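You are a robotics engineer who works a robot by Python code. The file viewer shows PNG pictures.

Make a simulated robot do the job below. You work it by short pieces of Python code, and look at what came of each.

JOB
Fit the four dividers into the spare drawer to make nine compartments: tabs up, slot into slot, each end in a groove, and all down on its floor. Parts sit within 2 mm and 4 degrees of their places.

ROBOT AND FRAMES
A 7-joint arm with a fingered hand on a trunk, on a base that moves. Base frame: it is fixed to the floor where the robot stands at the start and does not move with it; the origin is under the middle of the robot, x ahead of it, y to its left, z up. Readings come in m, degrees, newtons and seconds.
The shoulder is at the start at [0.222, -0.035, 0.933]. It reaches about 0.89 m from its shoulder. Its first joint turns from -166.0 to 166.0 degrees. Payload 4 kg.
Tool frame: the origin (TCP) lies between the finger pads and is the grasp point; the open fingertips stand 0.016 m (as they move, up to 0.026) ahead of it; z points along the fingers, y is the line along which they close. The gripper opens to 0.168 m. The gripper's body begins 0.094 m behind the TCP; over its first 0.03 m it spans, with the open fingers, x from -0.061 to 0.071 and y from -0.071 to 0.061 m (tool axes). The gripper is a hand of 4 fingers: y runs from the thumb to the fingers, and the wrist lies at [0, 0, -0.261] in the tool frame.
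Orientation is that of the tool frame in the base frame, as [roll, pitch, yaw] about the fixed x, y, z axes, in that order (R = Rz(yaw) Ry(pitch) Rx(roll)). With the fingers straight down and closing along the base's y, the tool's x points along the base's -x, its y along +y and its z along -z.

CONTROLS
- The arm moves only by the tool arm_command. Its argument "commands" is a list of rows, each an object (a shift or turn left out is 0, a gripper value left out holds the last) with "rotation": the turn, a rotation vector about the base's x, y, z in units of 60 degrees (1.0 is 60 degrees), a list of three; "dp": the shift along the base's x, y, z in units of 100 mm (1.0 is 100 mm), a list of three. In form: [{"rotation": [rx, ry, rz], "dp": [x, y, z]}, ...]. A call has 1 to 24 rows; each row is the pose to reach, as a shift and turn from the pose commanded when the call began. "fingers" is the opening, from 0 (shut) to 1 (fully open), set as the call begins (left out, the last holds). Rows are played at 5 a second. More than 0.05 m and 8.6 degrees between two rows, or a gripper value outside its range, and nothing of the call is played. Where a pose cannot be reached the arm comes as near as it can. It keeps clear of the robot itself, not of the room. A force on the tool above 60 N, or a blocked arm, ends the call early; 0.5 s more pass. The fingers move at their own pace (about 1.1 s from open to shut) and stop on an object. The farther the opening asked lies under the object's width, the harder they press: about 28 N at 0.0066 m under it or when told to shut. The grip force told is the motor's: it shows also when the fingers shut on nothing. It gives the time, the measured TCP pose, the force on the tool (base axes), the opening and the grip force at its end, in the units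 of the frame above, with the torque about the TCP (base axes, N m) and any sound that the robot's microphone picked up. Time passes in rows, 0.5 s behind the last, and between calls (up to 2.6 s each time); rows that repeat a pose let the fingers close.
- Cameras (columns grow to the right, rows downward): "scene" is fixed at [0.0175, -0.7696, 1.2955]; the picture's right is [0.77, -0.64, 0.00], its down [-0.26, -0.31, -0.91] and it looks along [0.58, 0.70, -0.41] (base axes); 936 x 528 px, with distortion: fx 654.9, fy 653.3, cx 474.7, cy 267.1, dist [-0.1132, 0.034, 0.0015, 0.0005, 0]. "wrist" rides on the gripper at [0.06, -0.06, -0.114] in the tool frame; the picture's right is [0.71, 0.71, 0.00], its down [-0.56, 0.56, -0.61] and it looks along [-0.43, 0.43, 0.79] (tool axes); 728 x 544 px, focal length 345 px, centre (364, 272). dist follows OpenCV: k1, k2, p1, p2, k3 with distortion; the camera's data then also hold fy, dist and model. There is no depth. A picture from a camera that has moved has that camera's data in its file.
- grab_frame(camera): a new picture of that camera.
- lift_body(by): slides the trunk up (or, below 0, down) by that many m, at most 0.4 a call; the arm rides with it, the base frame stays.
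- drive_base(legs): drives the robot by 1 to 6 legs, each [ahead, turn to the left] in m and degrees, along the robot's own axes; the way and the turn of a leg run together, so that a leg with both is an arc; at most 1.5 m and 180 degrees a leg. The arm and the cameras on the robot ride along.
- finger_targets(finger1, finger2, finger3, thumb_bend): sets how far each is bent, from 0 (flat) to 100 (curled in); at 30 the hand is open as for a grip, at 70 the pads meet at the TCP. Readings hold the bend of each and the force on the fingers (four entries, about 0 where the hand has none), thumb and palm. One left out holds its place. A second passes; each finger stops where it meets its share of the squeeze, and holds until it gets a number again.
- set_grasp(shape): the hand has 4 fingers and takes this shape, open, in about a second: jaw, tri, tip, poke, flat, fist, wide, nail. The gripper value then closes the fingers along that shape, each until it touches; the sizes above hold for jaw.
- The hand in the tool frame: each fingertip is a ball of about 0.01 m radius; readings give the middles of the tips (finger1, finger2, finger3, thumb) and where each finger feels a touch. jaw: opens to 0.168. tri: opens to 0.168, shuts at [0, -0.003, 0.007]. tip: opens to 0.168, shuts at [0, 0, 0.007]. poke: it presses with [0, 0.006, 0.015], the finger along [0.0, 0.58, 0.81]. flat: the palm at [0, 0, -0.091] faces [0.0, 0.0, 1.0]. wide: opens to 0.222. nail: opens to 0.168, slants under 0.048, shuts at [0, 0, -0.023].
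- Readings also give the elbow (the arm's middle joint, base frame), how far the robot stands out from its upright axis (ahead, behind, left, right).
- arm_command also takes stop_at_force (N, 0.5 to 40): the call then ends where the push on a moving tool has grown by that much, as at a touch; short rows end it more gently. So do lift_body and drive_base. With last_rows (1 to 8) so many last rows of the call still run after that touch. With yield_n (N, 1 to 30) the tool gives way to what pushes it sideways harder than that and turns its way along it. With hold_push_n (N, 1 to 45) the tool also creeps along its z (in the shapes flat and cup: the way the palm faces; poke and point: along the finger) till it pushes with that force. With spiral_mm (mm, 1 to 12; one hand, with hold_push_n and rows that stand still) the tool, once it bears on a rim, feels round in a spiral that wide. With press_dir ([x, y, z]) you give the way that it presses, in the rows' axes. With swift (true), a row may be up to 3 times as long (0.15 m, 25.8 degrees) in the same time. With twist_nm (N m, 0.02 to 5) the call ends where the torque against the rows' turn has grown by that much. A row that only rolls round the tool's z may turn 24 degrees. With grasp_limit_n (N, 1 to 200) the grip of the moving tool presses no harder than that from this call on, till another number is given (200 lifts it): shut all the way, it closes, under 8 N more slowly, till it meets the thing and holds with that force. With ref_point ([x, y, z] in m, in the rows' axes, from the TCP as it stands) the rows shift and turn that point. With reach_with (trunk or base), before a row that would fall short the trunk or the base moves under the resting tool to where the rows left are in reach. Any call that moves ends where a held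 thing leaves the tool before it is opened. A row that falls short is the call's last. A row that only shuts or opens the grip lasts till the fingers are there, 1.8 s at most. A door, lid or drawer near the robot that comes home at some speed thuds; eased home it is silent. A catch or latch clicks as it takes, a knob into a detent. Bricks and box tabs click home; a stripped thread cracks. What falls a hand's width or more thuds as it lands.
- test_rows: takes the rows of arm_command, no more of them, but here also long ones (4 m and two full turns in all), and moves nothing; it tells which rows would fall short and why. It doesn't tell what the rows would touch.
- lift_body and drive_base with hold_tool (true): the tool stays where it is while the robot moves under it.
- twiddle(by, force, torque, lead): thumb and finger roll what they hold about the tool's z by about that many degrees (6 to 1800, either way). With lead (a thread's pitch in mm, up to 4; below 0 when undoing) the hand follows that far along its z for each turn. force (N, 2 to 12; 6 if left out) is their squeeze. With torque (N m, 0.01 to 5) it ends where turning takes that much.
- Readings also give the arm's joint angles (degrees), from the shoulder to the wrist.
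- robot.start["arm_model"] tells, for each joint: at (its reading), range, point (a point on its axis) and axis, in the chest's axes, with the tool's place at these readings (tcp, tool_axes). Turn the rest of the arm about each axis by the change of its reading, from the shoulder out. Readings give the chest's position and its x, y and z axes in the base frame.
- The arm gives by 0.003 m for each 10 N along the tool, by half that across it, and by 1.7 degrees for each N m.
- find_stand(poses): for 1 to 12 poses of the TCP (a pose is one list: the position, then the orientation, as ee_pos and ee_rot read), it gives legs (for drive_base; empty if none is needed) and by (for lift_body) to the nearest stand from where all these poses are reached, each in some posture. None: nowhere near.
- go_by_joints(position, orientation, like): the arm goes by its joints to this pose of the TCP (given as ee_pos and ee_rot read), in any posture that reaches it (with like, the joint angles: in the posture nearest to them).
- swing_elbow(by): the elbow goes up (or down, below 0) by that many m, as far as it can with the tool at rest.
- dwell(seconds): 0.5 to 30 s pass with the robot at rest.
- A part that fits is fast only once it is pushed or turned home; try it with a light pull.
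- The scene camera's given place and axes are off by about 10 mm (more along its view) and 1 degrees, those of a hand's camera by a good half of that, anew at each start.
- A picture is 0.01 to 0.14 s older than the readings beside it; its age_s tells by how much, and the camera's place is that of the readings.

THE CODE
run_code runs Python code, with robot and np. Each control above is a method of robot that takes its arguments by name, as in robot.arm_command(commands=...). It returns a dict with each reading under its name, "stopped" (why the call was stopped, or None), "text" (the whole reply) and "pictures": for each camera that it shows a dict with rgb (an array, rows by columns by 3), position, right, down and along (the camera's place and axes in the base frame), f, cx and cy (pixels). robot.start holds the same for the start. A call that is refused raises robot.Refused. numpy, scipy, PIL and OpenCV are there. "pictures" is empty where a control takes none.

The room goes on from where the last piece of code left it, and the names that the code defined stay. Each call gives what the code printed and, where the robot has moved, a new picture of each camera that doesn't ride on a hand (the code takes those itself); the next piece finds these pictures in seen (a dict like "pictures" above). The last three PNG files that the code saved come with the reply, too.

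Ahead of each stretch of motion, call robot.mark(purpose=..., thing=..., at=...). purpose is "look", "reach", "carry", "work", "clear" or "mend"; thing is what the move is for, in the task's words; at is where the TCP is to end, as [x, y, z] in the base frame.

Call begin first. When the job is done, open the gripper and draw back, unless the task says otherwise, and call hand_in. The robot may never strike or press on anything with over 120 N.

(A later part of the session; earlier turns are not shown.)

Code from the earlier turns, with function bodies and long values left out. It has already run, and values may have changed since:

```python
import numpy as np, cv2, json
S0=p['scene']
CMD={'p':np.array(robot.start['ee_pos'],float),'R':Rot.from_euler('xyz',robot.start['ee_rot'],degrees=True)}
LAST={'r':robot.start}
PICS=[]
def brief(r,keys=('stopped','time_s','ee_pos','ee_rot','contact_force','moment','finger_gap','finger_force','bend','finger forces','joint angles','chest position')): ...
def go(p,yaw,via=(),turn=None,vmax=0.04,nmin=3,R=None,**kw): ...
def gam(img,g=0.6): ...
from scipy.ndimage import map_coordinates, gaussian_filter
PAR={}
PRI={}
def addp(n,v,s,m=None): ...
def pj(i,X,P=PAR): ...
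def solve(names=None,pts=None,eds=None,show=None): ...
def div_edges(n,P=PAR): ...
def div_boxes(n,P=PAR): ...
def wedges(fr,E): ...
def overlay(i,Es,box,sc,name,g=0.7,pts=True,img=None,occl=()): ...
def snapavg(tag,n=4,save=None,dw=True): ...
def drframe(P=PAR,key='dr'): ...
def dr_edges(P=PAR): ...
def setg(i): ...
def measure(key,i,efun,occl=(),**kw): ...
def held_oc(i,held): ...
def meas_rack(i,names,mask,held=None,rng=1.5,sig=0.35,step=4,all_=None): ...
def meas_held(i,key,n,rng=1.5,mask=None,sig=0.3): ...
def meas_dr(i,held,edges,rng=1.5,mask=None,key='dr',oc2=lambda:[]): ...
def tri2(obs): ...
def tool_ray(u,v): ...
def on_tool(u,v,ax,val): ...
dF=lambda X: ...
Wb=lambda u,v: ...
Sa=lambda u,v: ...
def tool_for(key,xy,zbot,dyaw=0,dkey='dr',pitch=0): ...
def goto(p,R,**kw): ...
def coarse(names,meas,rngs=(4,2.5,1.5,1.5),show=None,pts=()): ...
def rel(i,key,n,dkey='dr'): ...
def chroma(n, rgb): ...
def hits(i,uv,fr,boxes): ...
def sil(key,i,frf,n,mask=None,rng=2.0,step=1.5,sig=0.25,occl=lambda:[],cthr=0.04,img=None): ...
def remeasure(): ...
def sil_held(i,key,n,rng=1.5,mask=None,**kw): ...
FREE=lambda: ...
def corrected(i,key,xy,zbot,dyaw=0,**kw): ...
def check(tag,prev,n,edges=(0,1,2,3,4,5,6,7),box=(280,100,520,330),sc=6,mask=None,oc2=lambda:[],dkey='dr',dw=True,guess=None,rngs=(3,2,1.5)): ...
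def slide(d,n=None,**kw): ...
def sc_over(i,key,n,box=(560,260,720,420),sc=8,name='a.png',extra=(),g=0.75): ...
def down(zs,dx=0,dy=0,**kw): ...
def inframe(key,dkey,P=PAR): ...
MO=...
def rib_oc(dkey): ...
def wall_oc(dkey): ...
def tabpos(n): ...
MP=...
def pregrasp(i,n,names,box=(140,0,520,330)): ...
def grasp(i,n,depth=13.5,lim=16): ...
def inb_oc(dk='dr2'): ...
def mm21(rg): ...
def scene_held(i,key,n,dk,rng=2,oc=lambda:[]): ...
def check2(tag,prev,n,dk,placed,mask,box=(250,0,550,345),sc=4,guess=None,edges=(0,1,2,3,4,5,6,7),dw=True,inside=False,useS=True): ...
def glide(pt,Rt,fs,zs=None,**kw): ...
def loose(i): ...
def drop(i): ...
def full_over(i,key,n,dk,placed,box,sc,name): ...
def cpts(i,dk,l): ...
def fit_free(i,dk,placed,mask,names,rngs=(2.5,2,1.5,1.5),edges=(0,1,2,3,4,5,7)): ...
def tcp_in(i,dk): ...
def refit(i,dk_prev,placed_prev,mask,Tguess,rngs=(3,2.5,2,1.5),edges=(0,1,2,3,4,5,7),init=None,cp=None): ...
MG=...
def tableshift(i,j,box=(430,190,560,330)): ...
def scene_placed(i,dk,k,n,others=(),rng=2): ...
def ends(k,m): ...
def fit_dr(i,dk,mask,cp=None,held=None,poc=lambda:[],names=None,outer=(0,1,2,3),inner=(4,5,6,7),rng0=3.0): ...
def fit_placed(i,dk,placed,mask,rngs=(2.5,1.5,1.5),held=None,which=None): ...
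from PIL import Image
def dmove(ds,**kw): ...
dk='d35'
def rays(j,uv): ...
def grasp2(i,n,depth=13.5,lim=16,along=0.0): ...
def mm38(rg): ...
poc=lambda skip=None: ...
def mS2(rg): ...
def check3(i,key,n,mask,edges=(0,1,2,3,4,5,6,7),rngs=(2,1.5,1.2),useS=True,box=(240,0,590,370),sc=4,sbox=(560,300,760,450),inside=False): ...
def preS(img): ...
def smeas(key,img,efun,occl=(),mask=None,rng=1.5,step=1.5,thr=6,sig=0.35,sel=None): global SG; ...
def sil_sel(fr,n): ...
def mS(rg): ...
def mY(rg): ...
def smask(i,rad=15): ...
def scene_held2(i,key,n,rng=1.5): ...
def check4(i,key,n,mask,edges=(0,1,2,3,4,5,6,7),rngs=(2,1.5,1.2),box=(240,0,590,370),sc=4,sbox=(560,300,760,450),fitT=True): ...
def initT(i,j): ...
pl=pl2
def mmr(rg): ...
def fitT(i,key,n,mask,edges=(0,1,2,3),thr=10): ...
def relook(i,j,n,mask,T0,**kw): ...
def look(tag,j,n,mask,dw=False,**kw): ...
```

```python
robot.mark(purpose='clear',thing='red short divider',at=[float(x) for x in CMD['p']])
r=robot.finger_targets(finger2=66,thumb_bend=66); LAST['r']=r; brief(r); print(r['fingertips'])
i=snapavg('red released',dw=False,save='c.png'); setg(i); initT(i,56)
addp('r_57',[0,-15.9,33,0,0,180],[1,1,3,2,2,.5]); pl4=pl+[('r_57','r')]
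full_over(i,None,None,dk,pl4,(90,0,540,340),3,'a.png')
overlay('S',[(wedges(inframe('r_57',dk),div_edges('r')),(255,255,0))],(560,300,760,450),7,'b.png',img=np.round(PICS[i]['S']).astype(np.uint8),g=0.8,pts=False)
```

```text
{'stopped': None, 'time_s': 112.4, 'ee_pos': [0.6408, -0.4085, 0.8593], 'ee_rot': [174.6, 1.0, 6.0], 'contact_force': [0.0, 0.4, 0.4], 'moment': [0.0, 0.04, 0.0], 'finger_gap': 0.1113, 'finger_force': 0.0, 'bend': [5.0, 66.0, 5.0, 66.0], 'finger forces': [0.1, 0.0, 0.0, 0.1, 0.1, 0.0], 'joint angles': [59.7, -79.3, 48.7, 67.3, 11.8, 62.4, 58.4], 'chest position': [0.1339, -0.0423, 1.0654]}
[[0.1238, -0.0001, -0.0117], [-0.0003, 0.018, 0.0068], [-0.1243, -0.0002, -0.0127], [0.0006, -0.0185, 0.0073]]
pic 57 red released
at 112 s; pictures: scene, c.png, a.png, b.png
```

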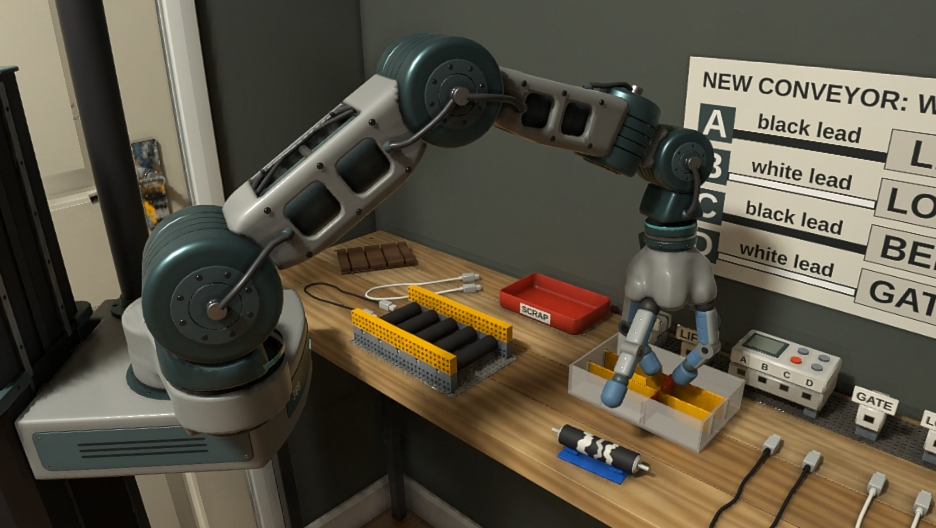

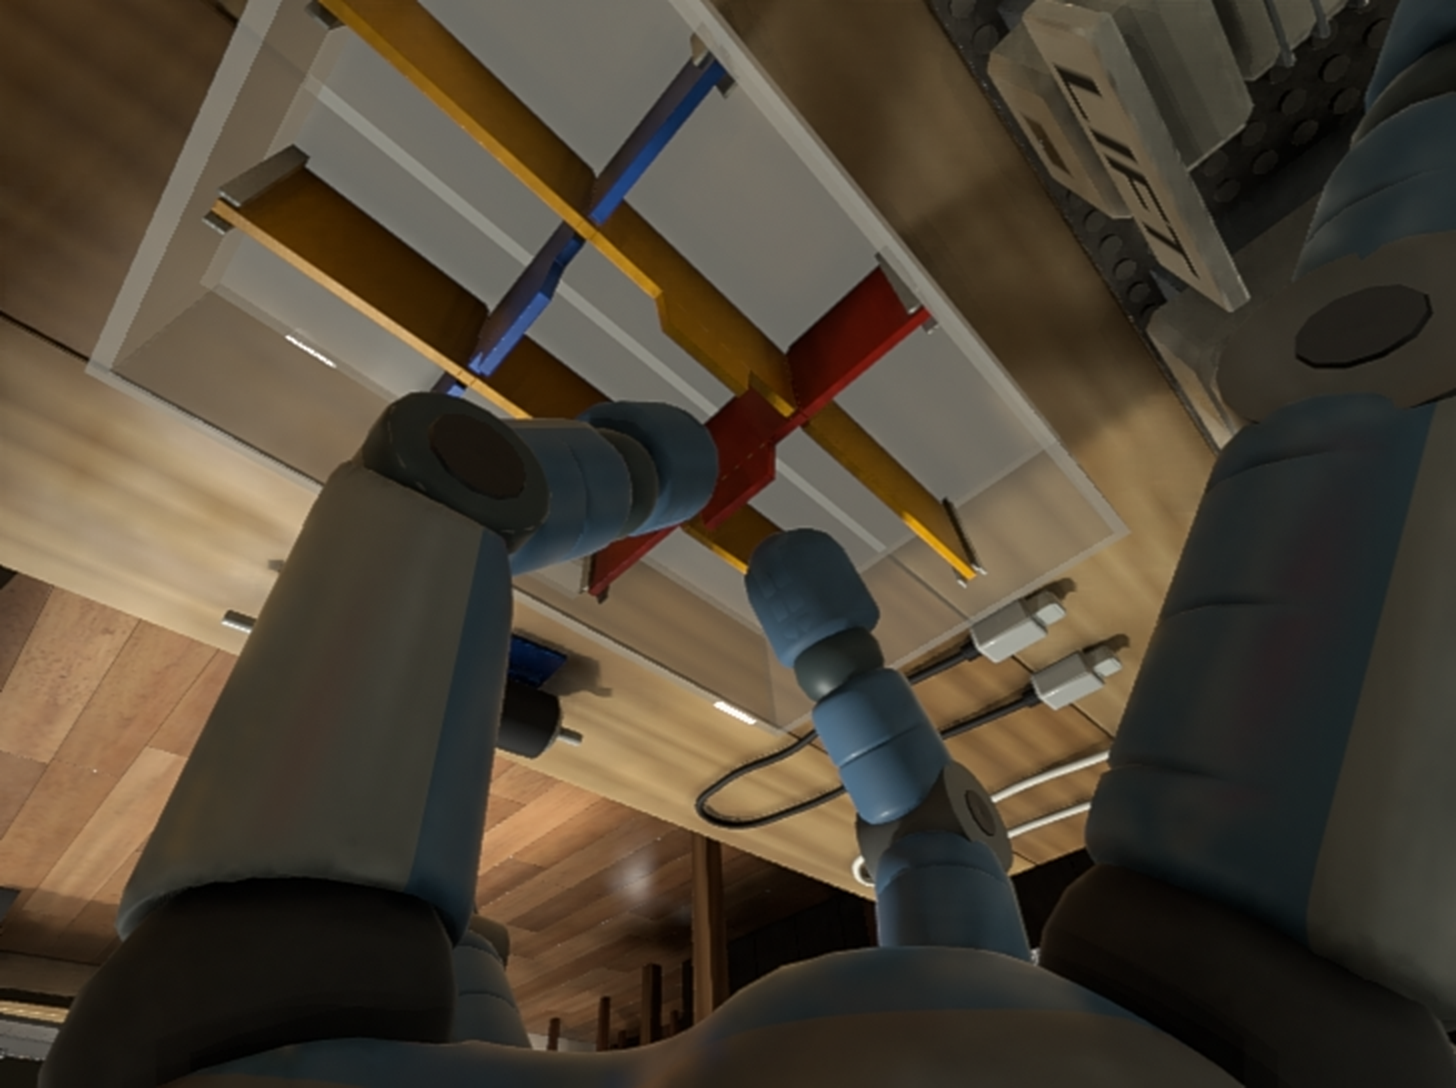

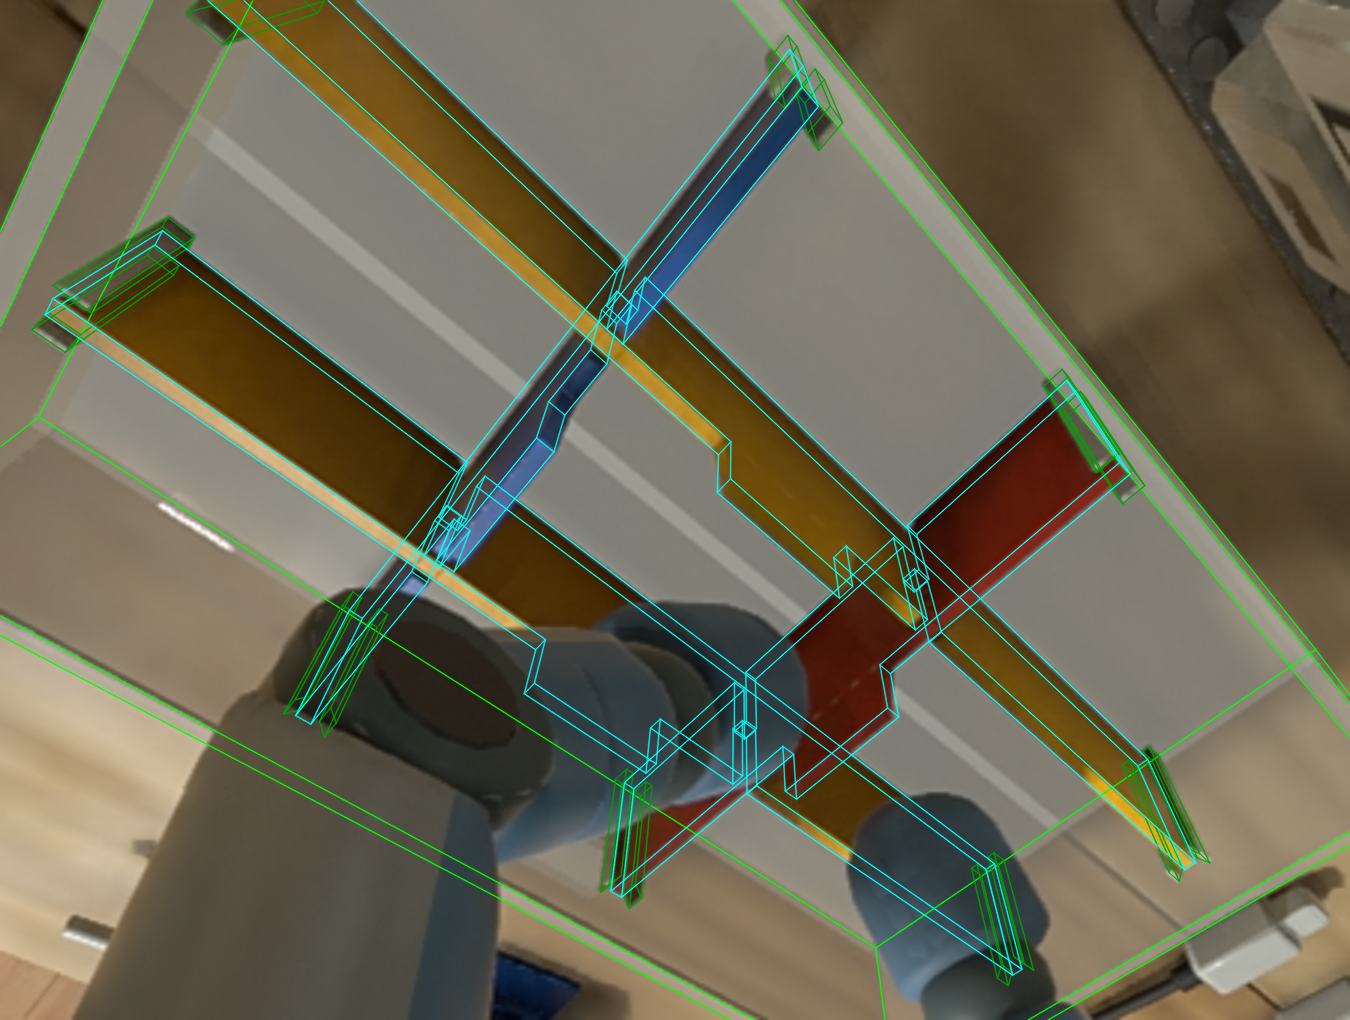

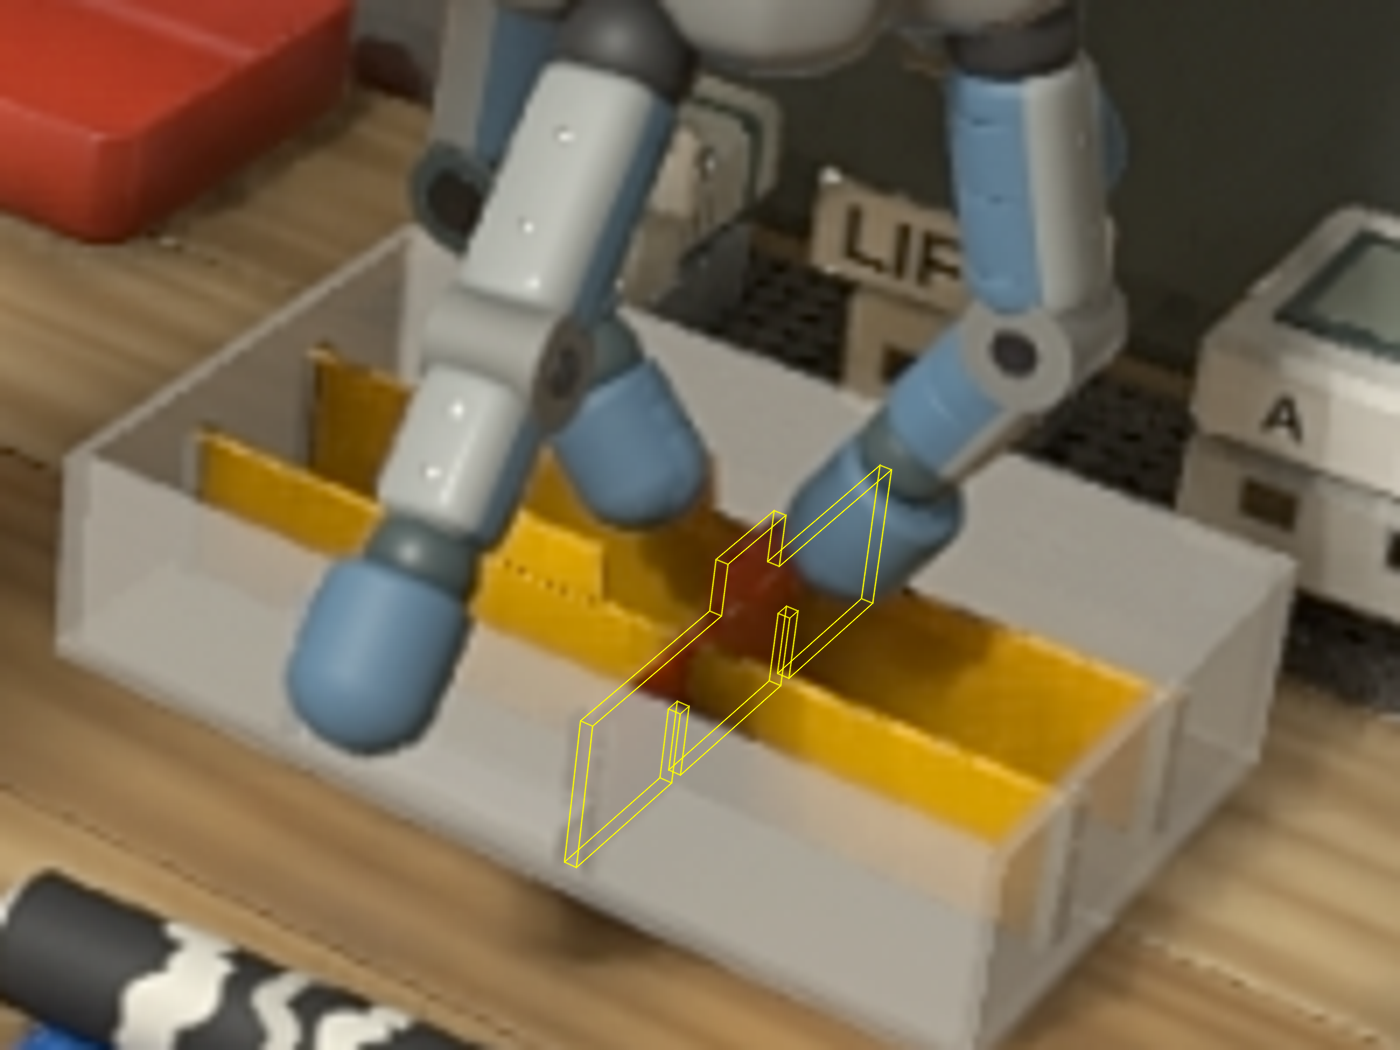

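```python
pl=pl4
pf=np.array([0.60,-0.385,1.00])
robot.mark(purpose='clear',thing='red short divider',at=[float(x) for x in pf])
r=dmove([(0,0,8),(0,0,28),(-2,0,55)])
r=go(pf,6.0,fingers=1.0)
i=snapavg('final',dw=False,save='c.png'); setg(i); print(r['fingertips'])
PAR[f'T{i}']=PAR['T51'].copy(); PRI[f'T{i}']=(PAR['T51'].copy(),np.array([3,3,2,.2,.2,.2]))
full_over(i,None,None,dk,pl,(220,0,560,300),4,'a.png')
overlay('S',[],(560,300,760,460),7,'b.png',img=np.round(PICS[i]['S']).astype(np.uint8),g=0.8,pts=False)
```

```text
{'stopped': None, 'time_s': 113.5, 'ee_pos': [0.6387, -0.4097, 0.9137], 'ee_rot': [174.7, 0.9, 6.0], 'contact_force': [0.0, 0.3, -0.9], 'moment': [0.0, 0.03, 0.03], 'finger_gap': 0.1113, 'finger_force': 0.0, 'bend': [5.0, 66.0, 5.0, 66.0], 'finger forces': [0.1, 0.1, 0.0, 0.1, 0.0, 0.0], 'joint angles': [57.4, -77.2, 42.5, 66.9, 15.1, 68.8, 54.9], 'chest position': [0.134, -0.0424, 1.0654]}
EXTRA ["joints allow a turn about the tool's z of: [180.0, -220.0]"]
{'stopped': None, 'time_s': 114.8, 'ee_pos': [0.5994, -0.3844, 1.0009], 'ee_rot': [179.8, 0.4, 6.1], 'contact_force': [0.0, -0.7, -0.4], 'moment': [-0.02, -0.01, -0.02], 'finger_gap': 0.1677, 'finger_force': 0.1, 'bend': [5.0, 30.0, 5.0, 30.0], 'finger forces': [0.0, 0.1, 0.1, 0.0, 0.1, 0.0], 'joint angles': [66.5, -83.6, 36.3, 61.7, 2.4, 82.2, 64.0], 'chest position': [0.1345, -0.0408, 1.0756]}
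EXTRA ["joints allow a turn about the tool's z of: [180.0, -310.0]"]
pic 58 final
[[0.1238, -0.0001, -0.0117], [-0.0001, 0.0943, 0.0073], [-0.1243, -0.0002, -0.0127], [0.0001, -0.094, 0.0072]]
at 115 s; pictures: scene, c.png, a.png, b.png
```

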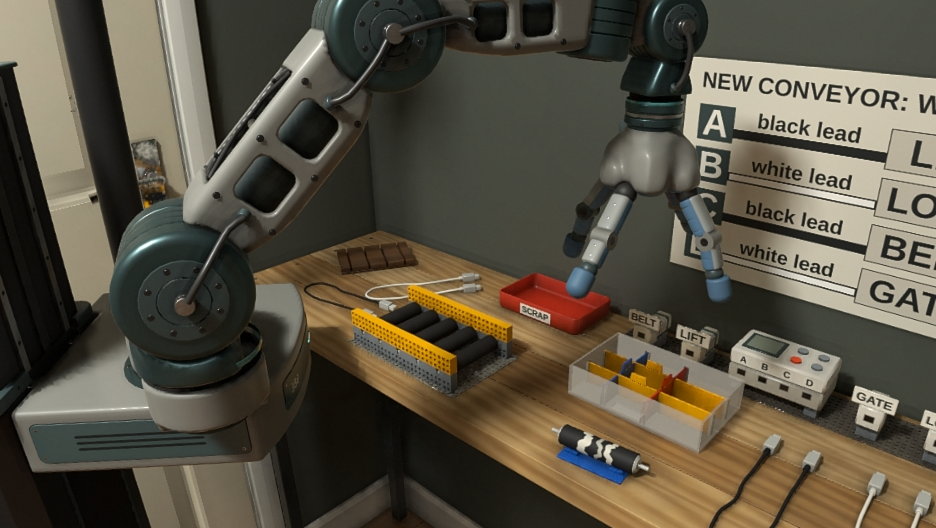

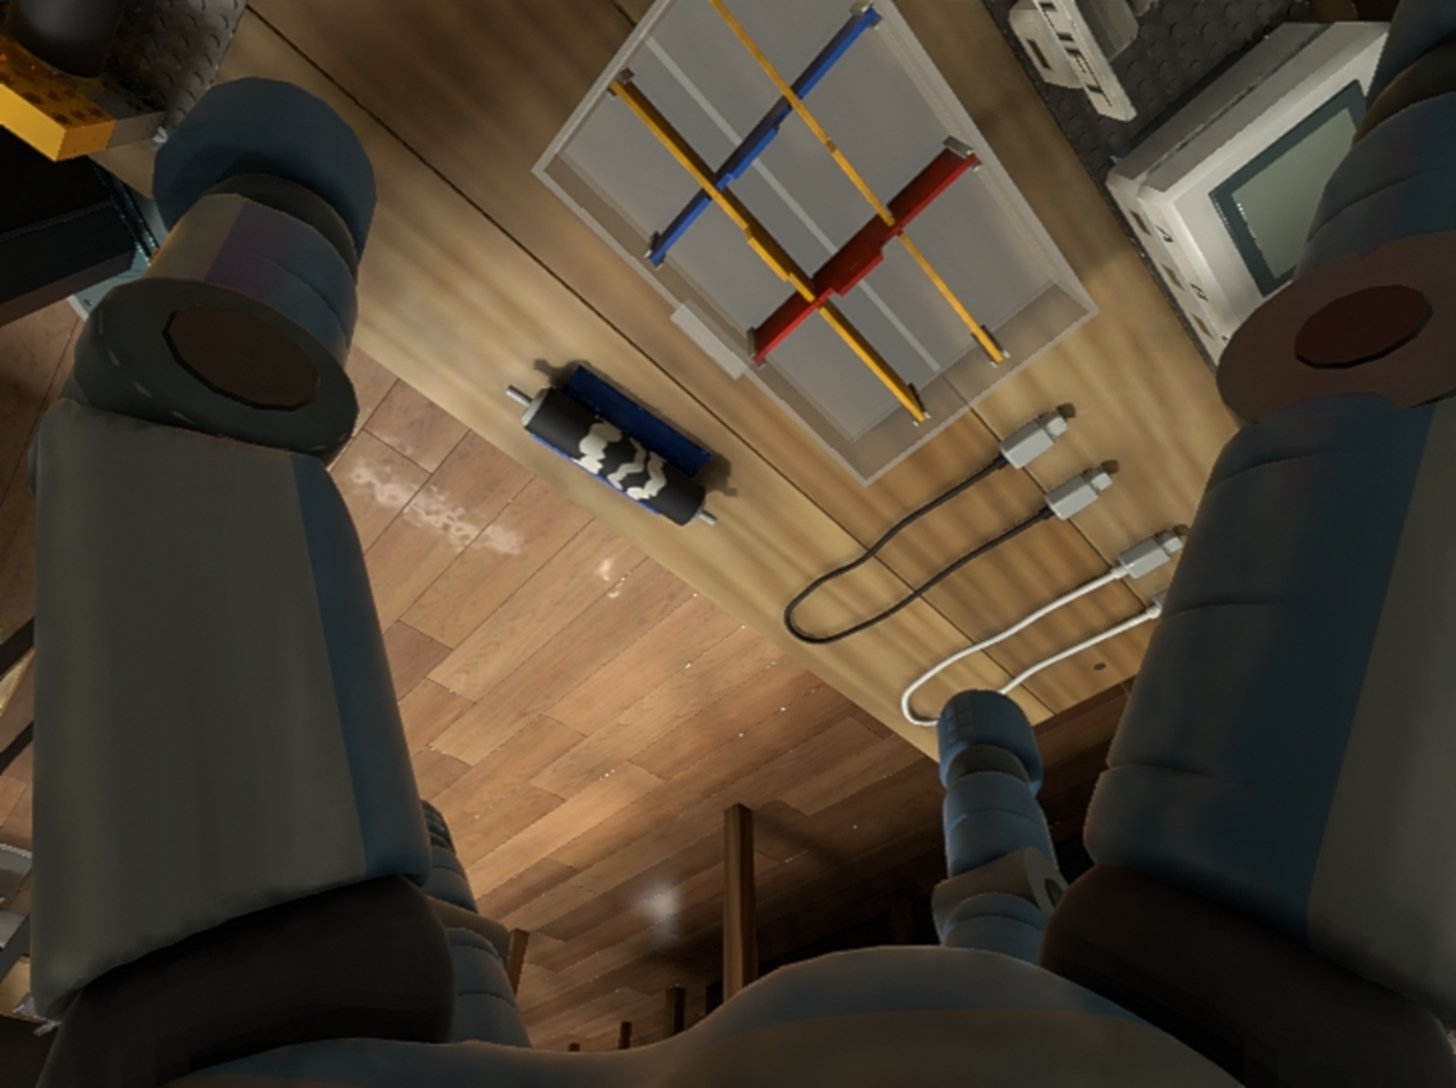

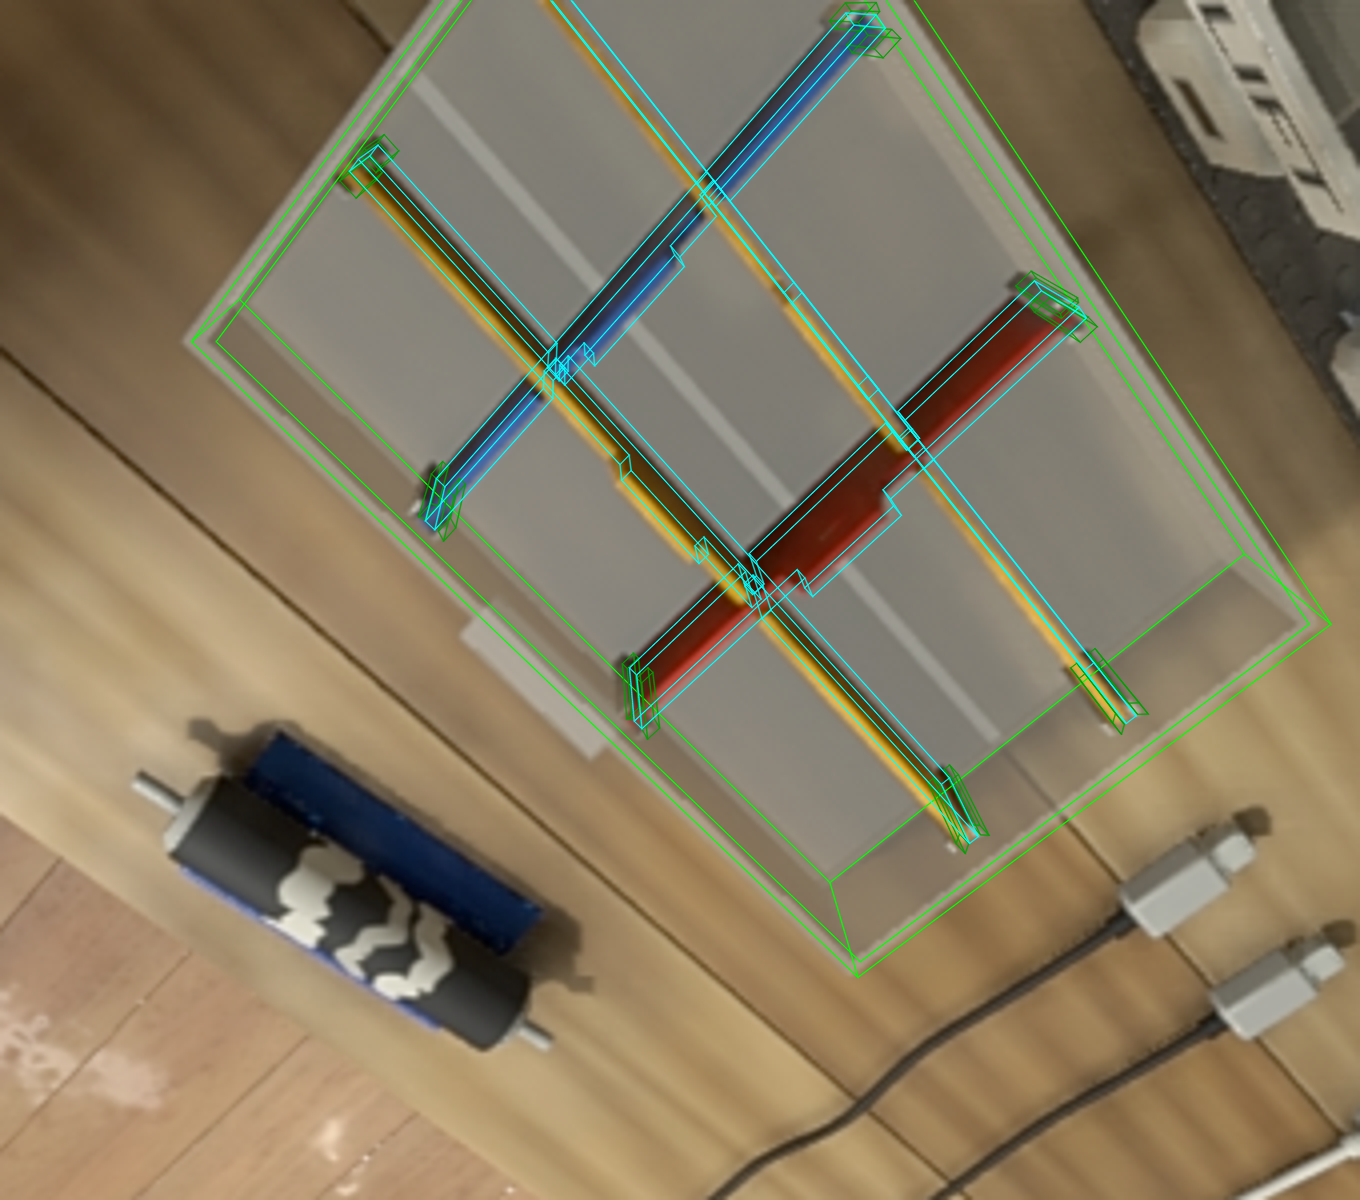

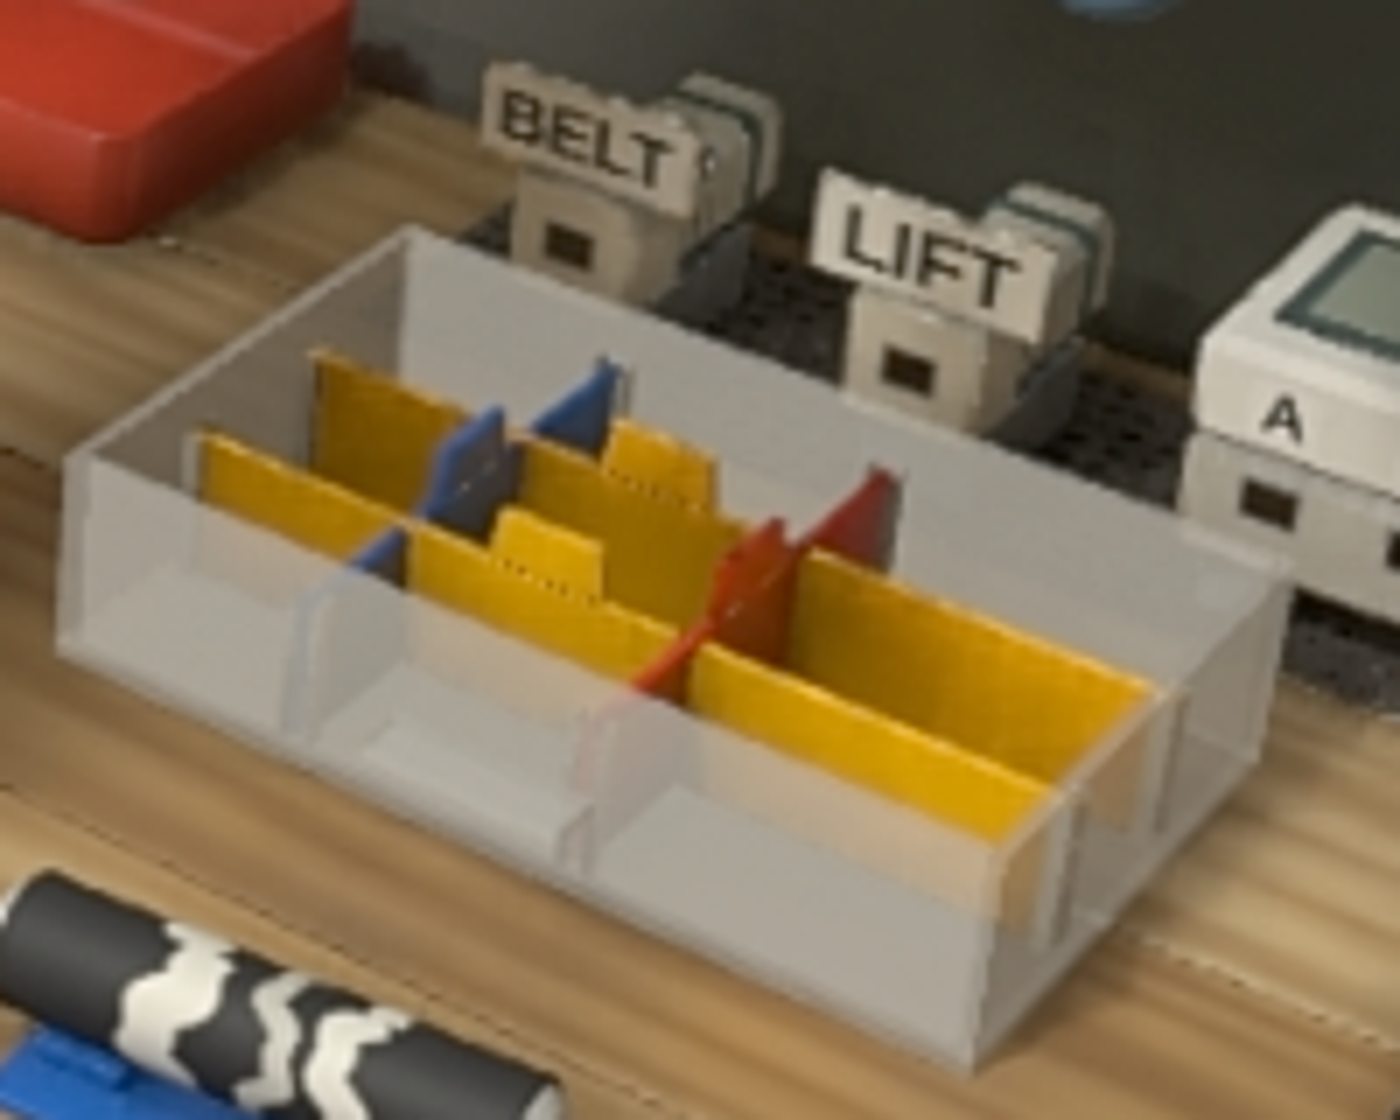

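```python
i=58
solve(names=['T58'],pts=cpts(i,dk,[((531,170),(-1,1,1,1)),((1099,313),(1,-1,1,1)),((865,488),(-1,-1,1,1))]),eds=[],show=[])
for j,mask in ((57,MP|MG),(58,MO)):
    def mo(rg): measure(('dr',j),j,lambda P: wedges(drframe(P,dk),dr_edges(P)),[],mask=mask,rng=rg,thr=8,sig=0.35,sel=np.isin(np.arange(16),range(8))); return [('dr',j)]
    coarse([f'T{j}'],mo,(1.3,1.2),show=[])
Sg=preS(PICS[58]['S'])
for k,m in pl:
    addp('fin',PAR[k],[1.5,1.5,3,2,2,1]); oc=lambda: [(inframe(q,dk),div_boxes(mm_)) for q,mm_ in pl if q!=k]+rib_oc(dk)+wall_oc(dk)
    def mf(rg):
        for j,mask in ((57,MP|MG),(58,MO)):
            measure(('fin',j),j,lambda P: wedges(inframe('fin',dk,P),div_edges(m,P)),lambda: oc()+[(inframe('fin',dk),div_boxes(m))],mask=mask,rng=rg,sig=0.45,step=2,thr=5)
        smeas(('fin','S'),Sg,lambda P: wedges(inframe('fin',dk,P),div_edges(m,P)),oc(),rng=rg,thr=6,sel=sil_sel(inframe('fin',dk),m))
        return [('fin',57),('fin',58),('fin','S')]
    print(k); coarse(['fin'],mf,(1.5,1.2)); ends('fin',m)
A=S0['rgb'][200:528,240:936]; B=np.round(PICS[58]['S']).astype(np.uint8)[200:528,240:936]
Image.fromarray(np.concatenate([gam(A,0.8),gam(B,0.8)],0)).resize((1392,1312),Image.LANCZOS).save('a.png')
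```

```text
chi2/n 0.14 n 12 it 5
chi2/n 0.20 n 696 it 2
chi2/n 0.19 n 693 it 1
chi2/n 0.09 n 443 it 2
chi2/n 0.08 n 444 it 0
b_35
chi2/n 1.01 n 535 it 6
chi2/n 0.40 n 548 it 3
fin [-0.3  41.79 32.73  0.1   0.43  0.19] +- [0.05 0.02 0.13 0.04 0.21 0.03]
fin bottom ends [-54.9254  41.6633   3.2332] [53.8681 42.028   2.4116]
y1_35
chi2/n 0.34 n 1011 it 2
chi2/n 0.26 n 1002 it 1
fin [ 19.77   0.11  32.74   0.11   0.02 -90.04] +- [0.01 0.06 0.04 0.03 0.05 0.01]
fin bottom ends [19.8921 89.4262  2.8601] [ 19.7586 -89.1754   2.7933]
y2_46
chi2/n 0.16 n 665 it 3
chi2/n 0.14 n 668 it 2
fin [-20.06  -0.    32.86   0.15  -0.12 -89.97] +- [0.02 0.07 0.04 0.05 0.04 0.02]
fin bottom ends [-20.0221  89.2357   2.7665] [-19.9331 -89.3656   3.1399]
r_57
chi2/n 0.22 n 418 it 3
chi2/n 0.15 n 411 it 1
fin [ -0.02 -16.14  32.3    0.02   0.2  179.91] +- [0.06 0.04 0.09 0.06 0.14 0.07]
fin bottom ends [ 54.4849 -16.2296   2.5878] [-54.3115 -16.0594   2.2017]
at 115 s; pictures: a.png
```

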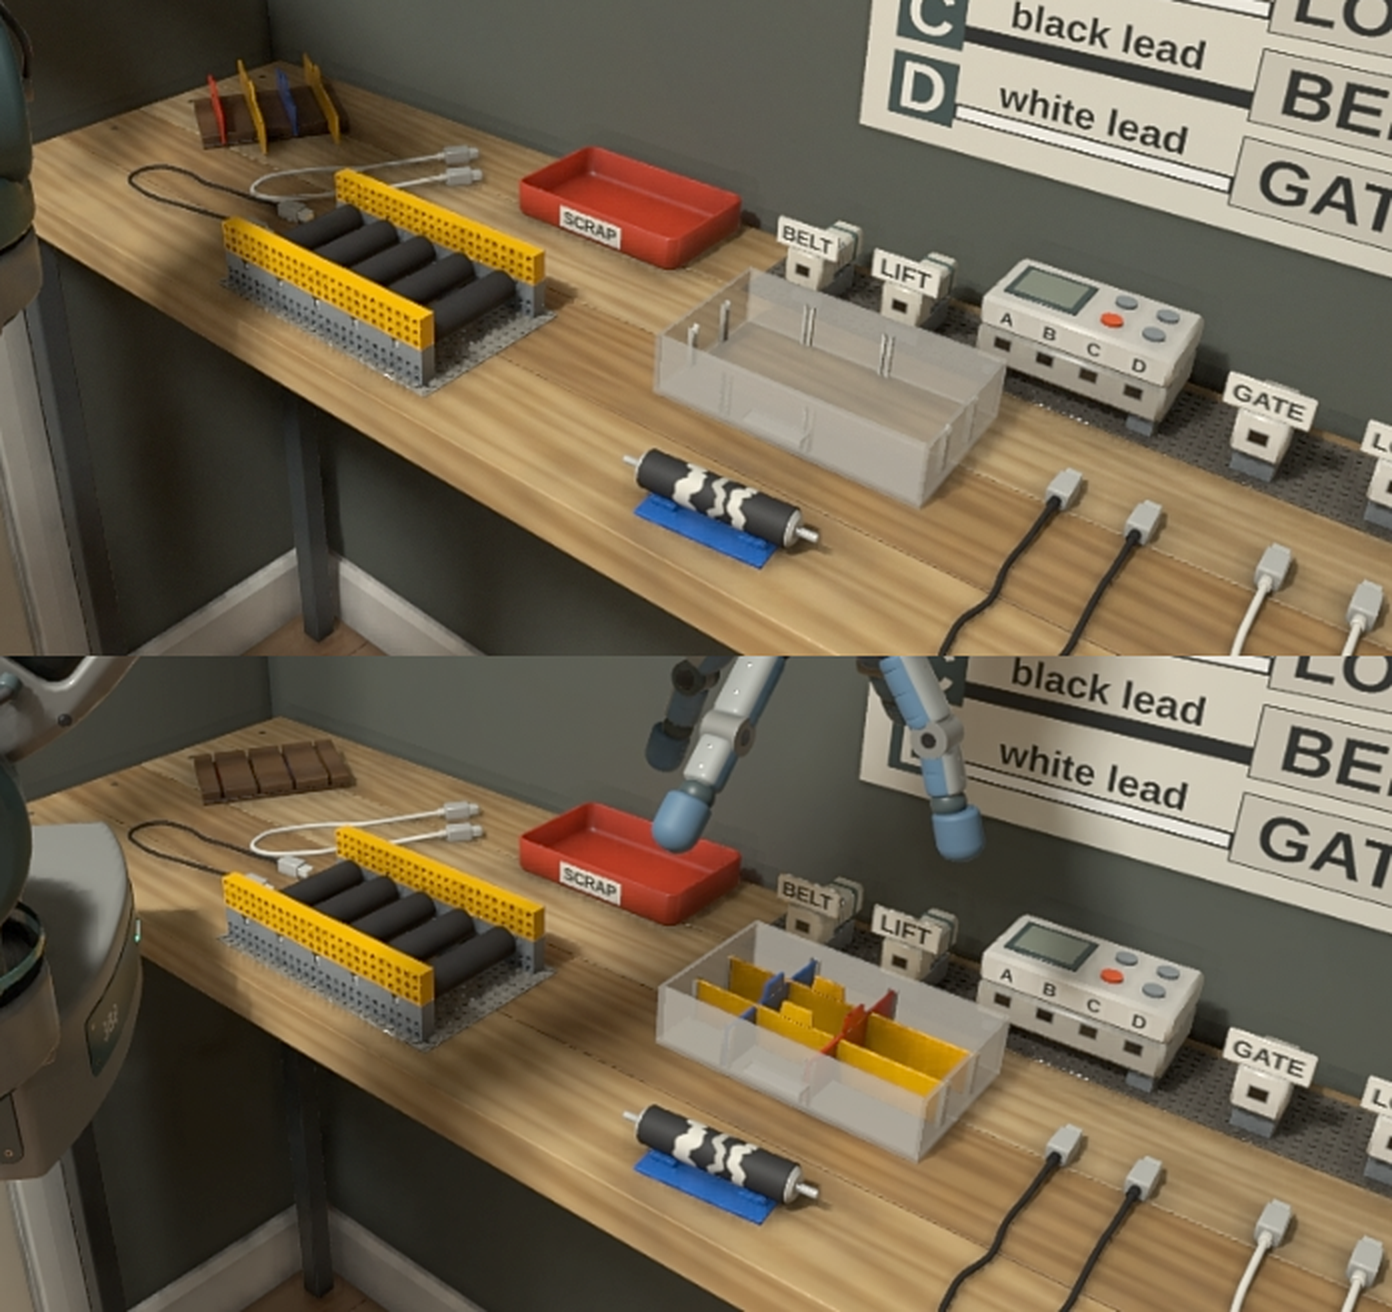

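Request:
hand_in()

```text
Handed in.
```

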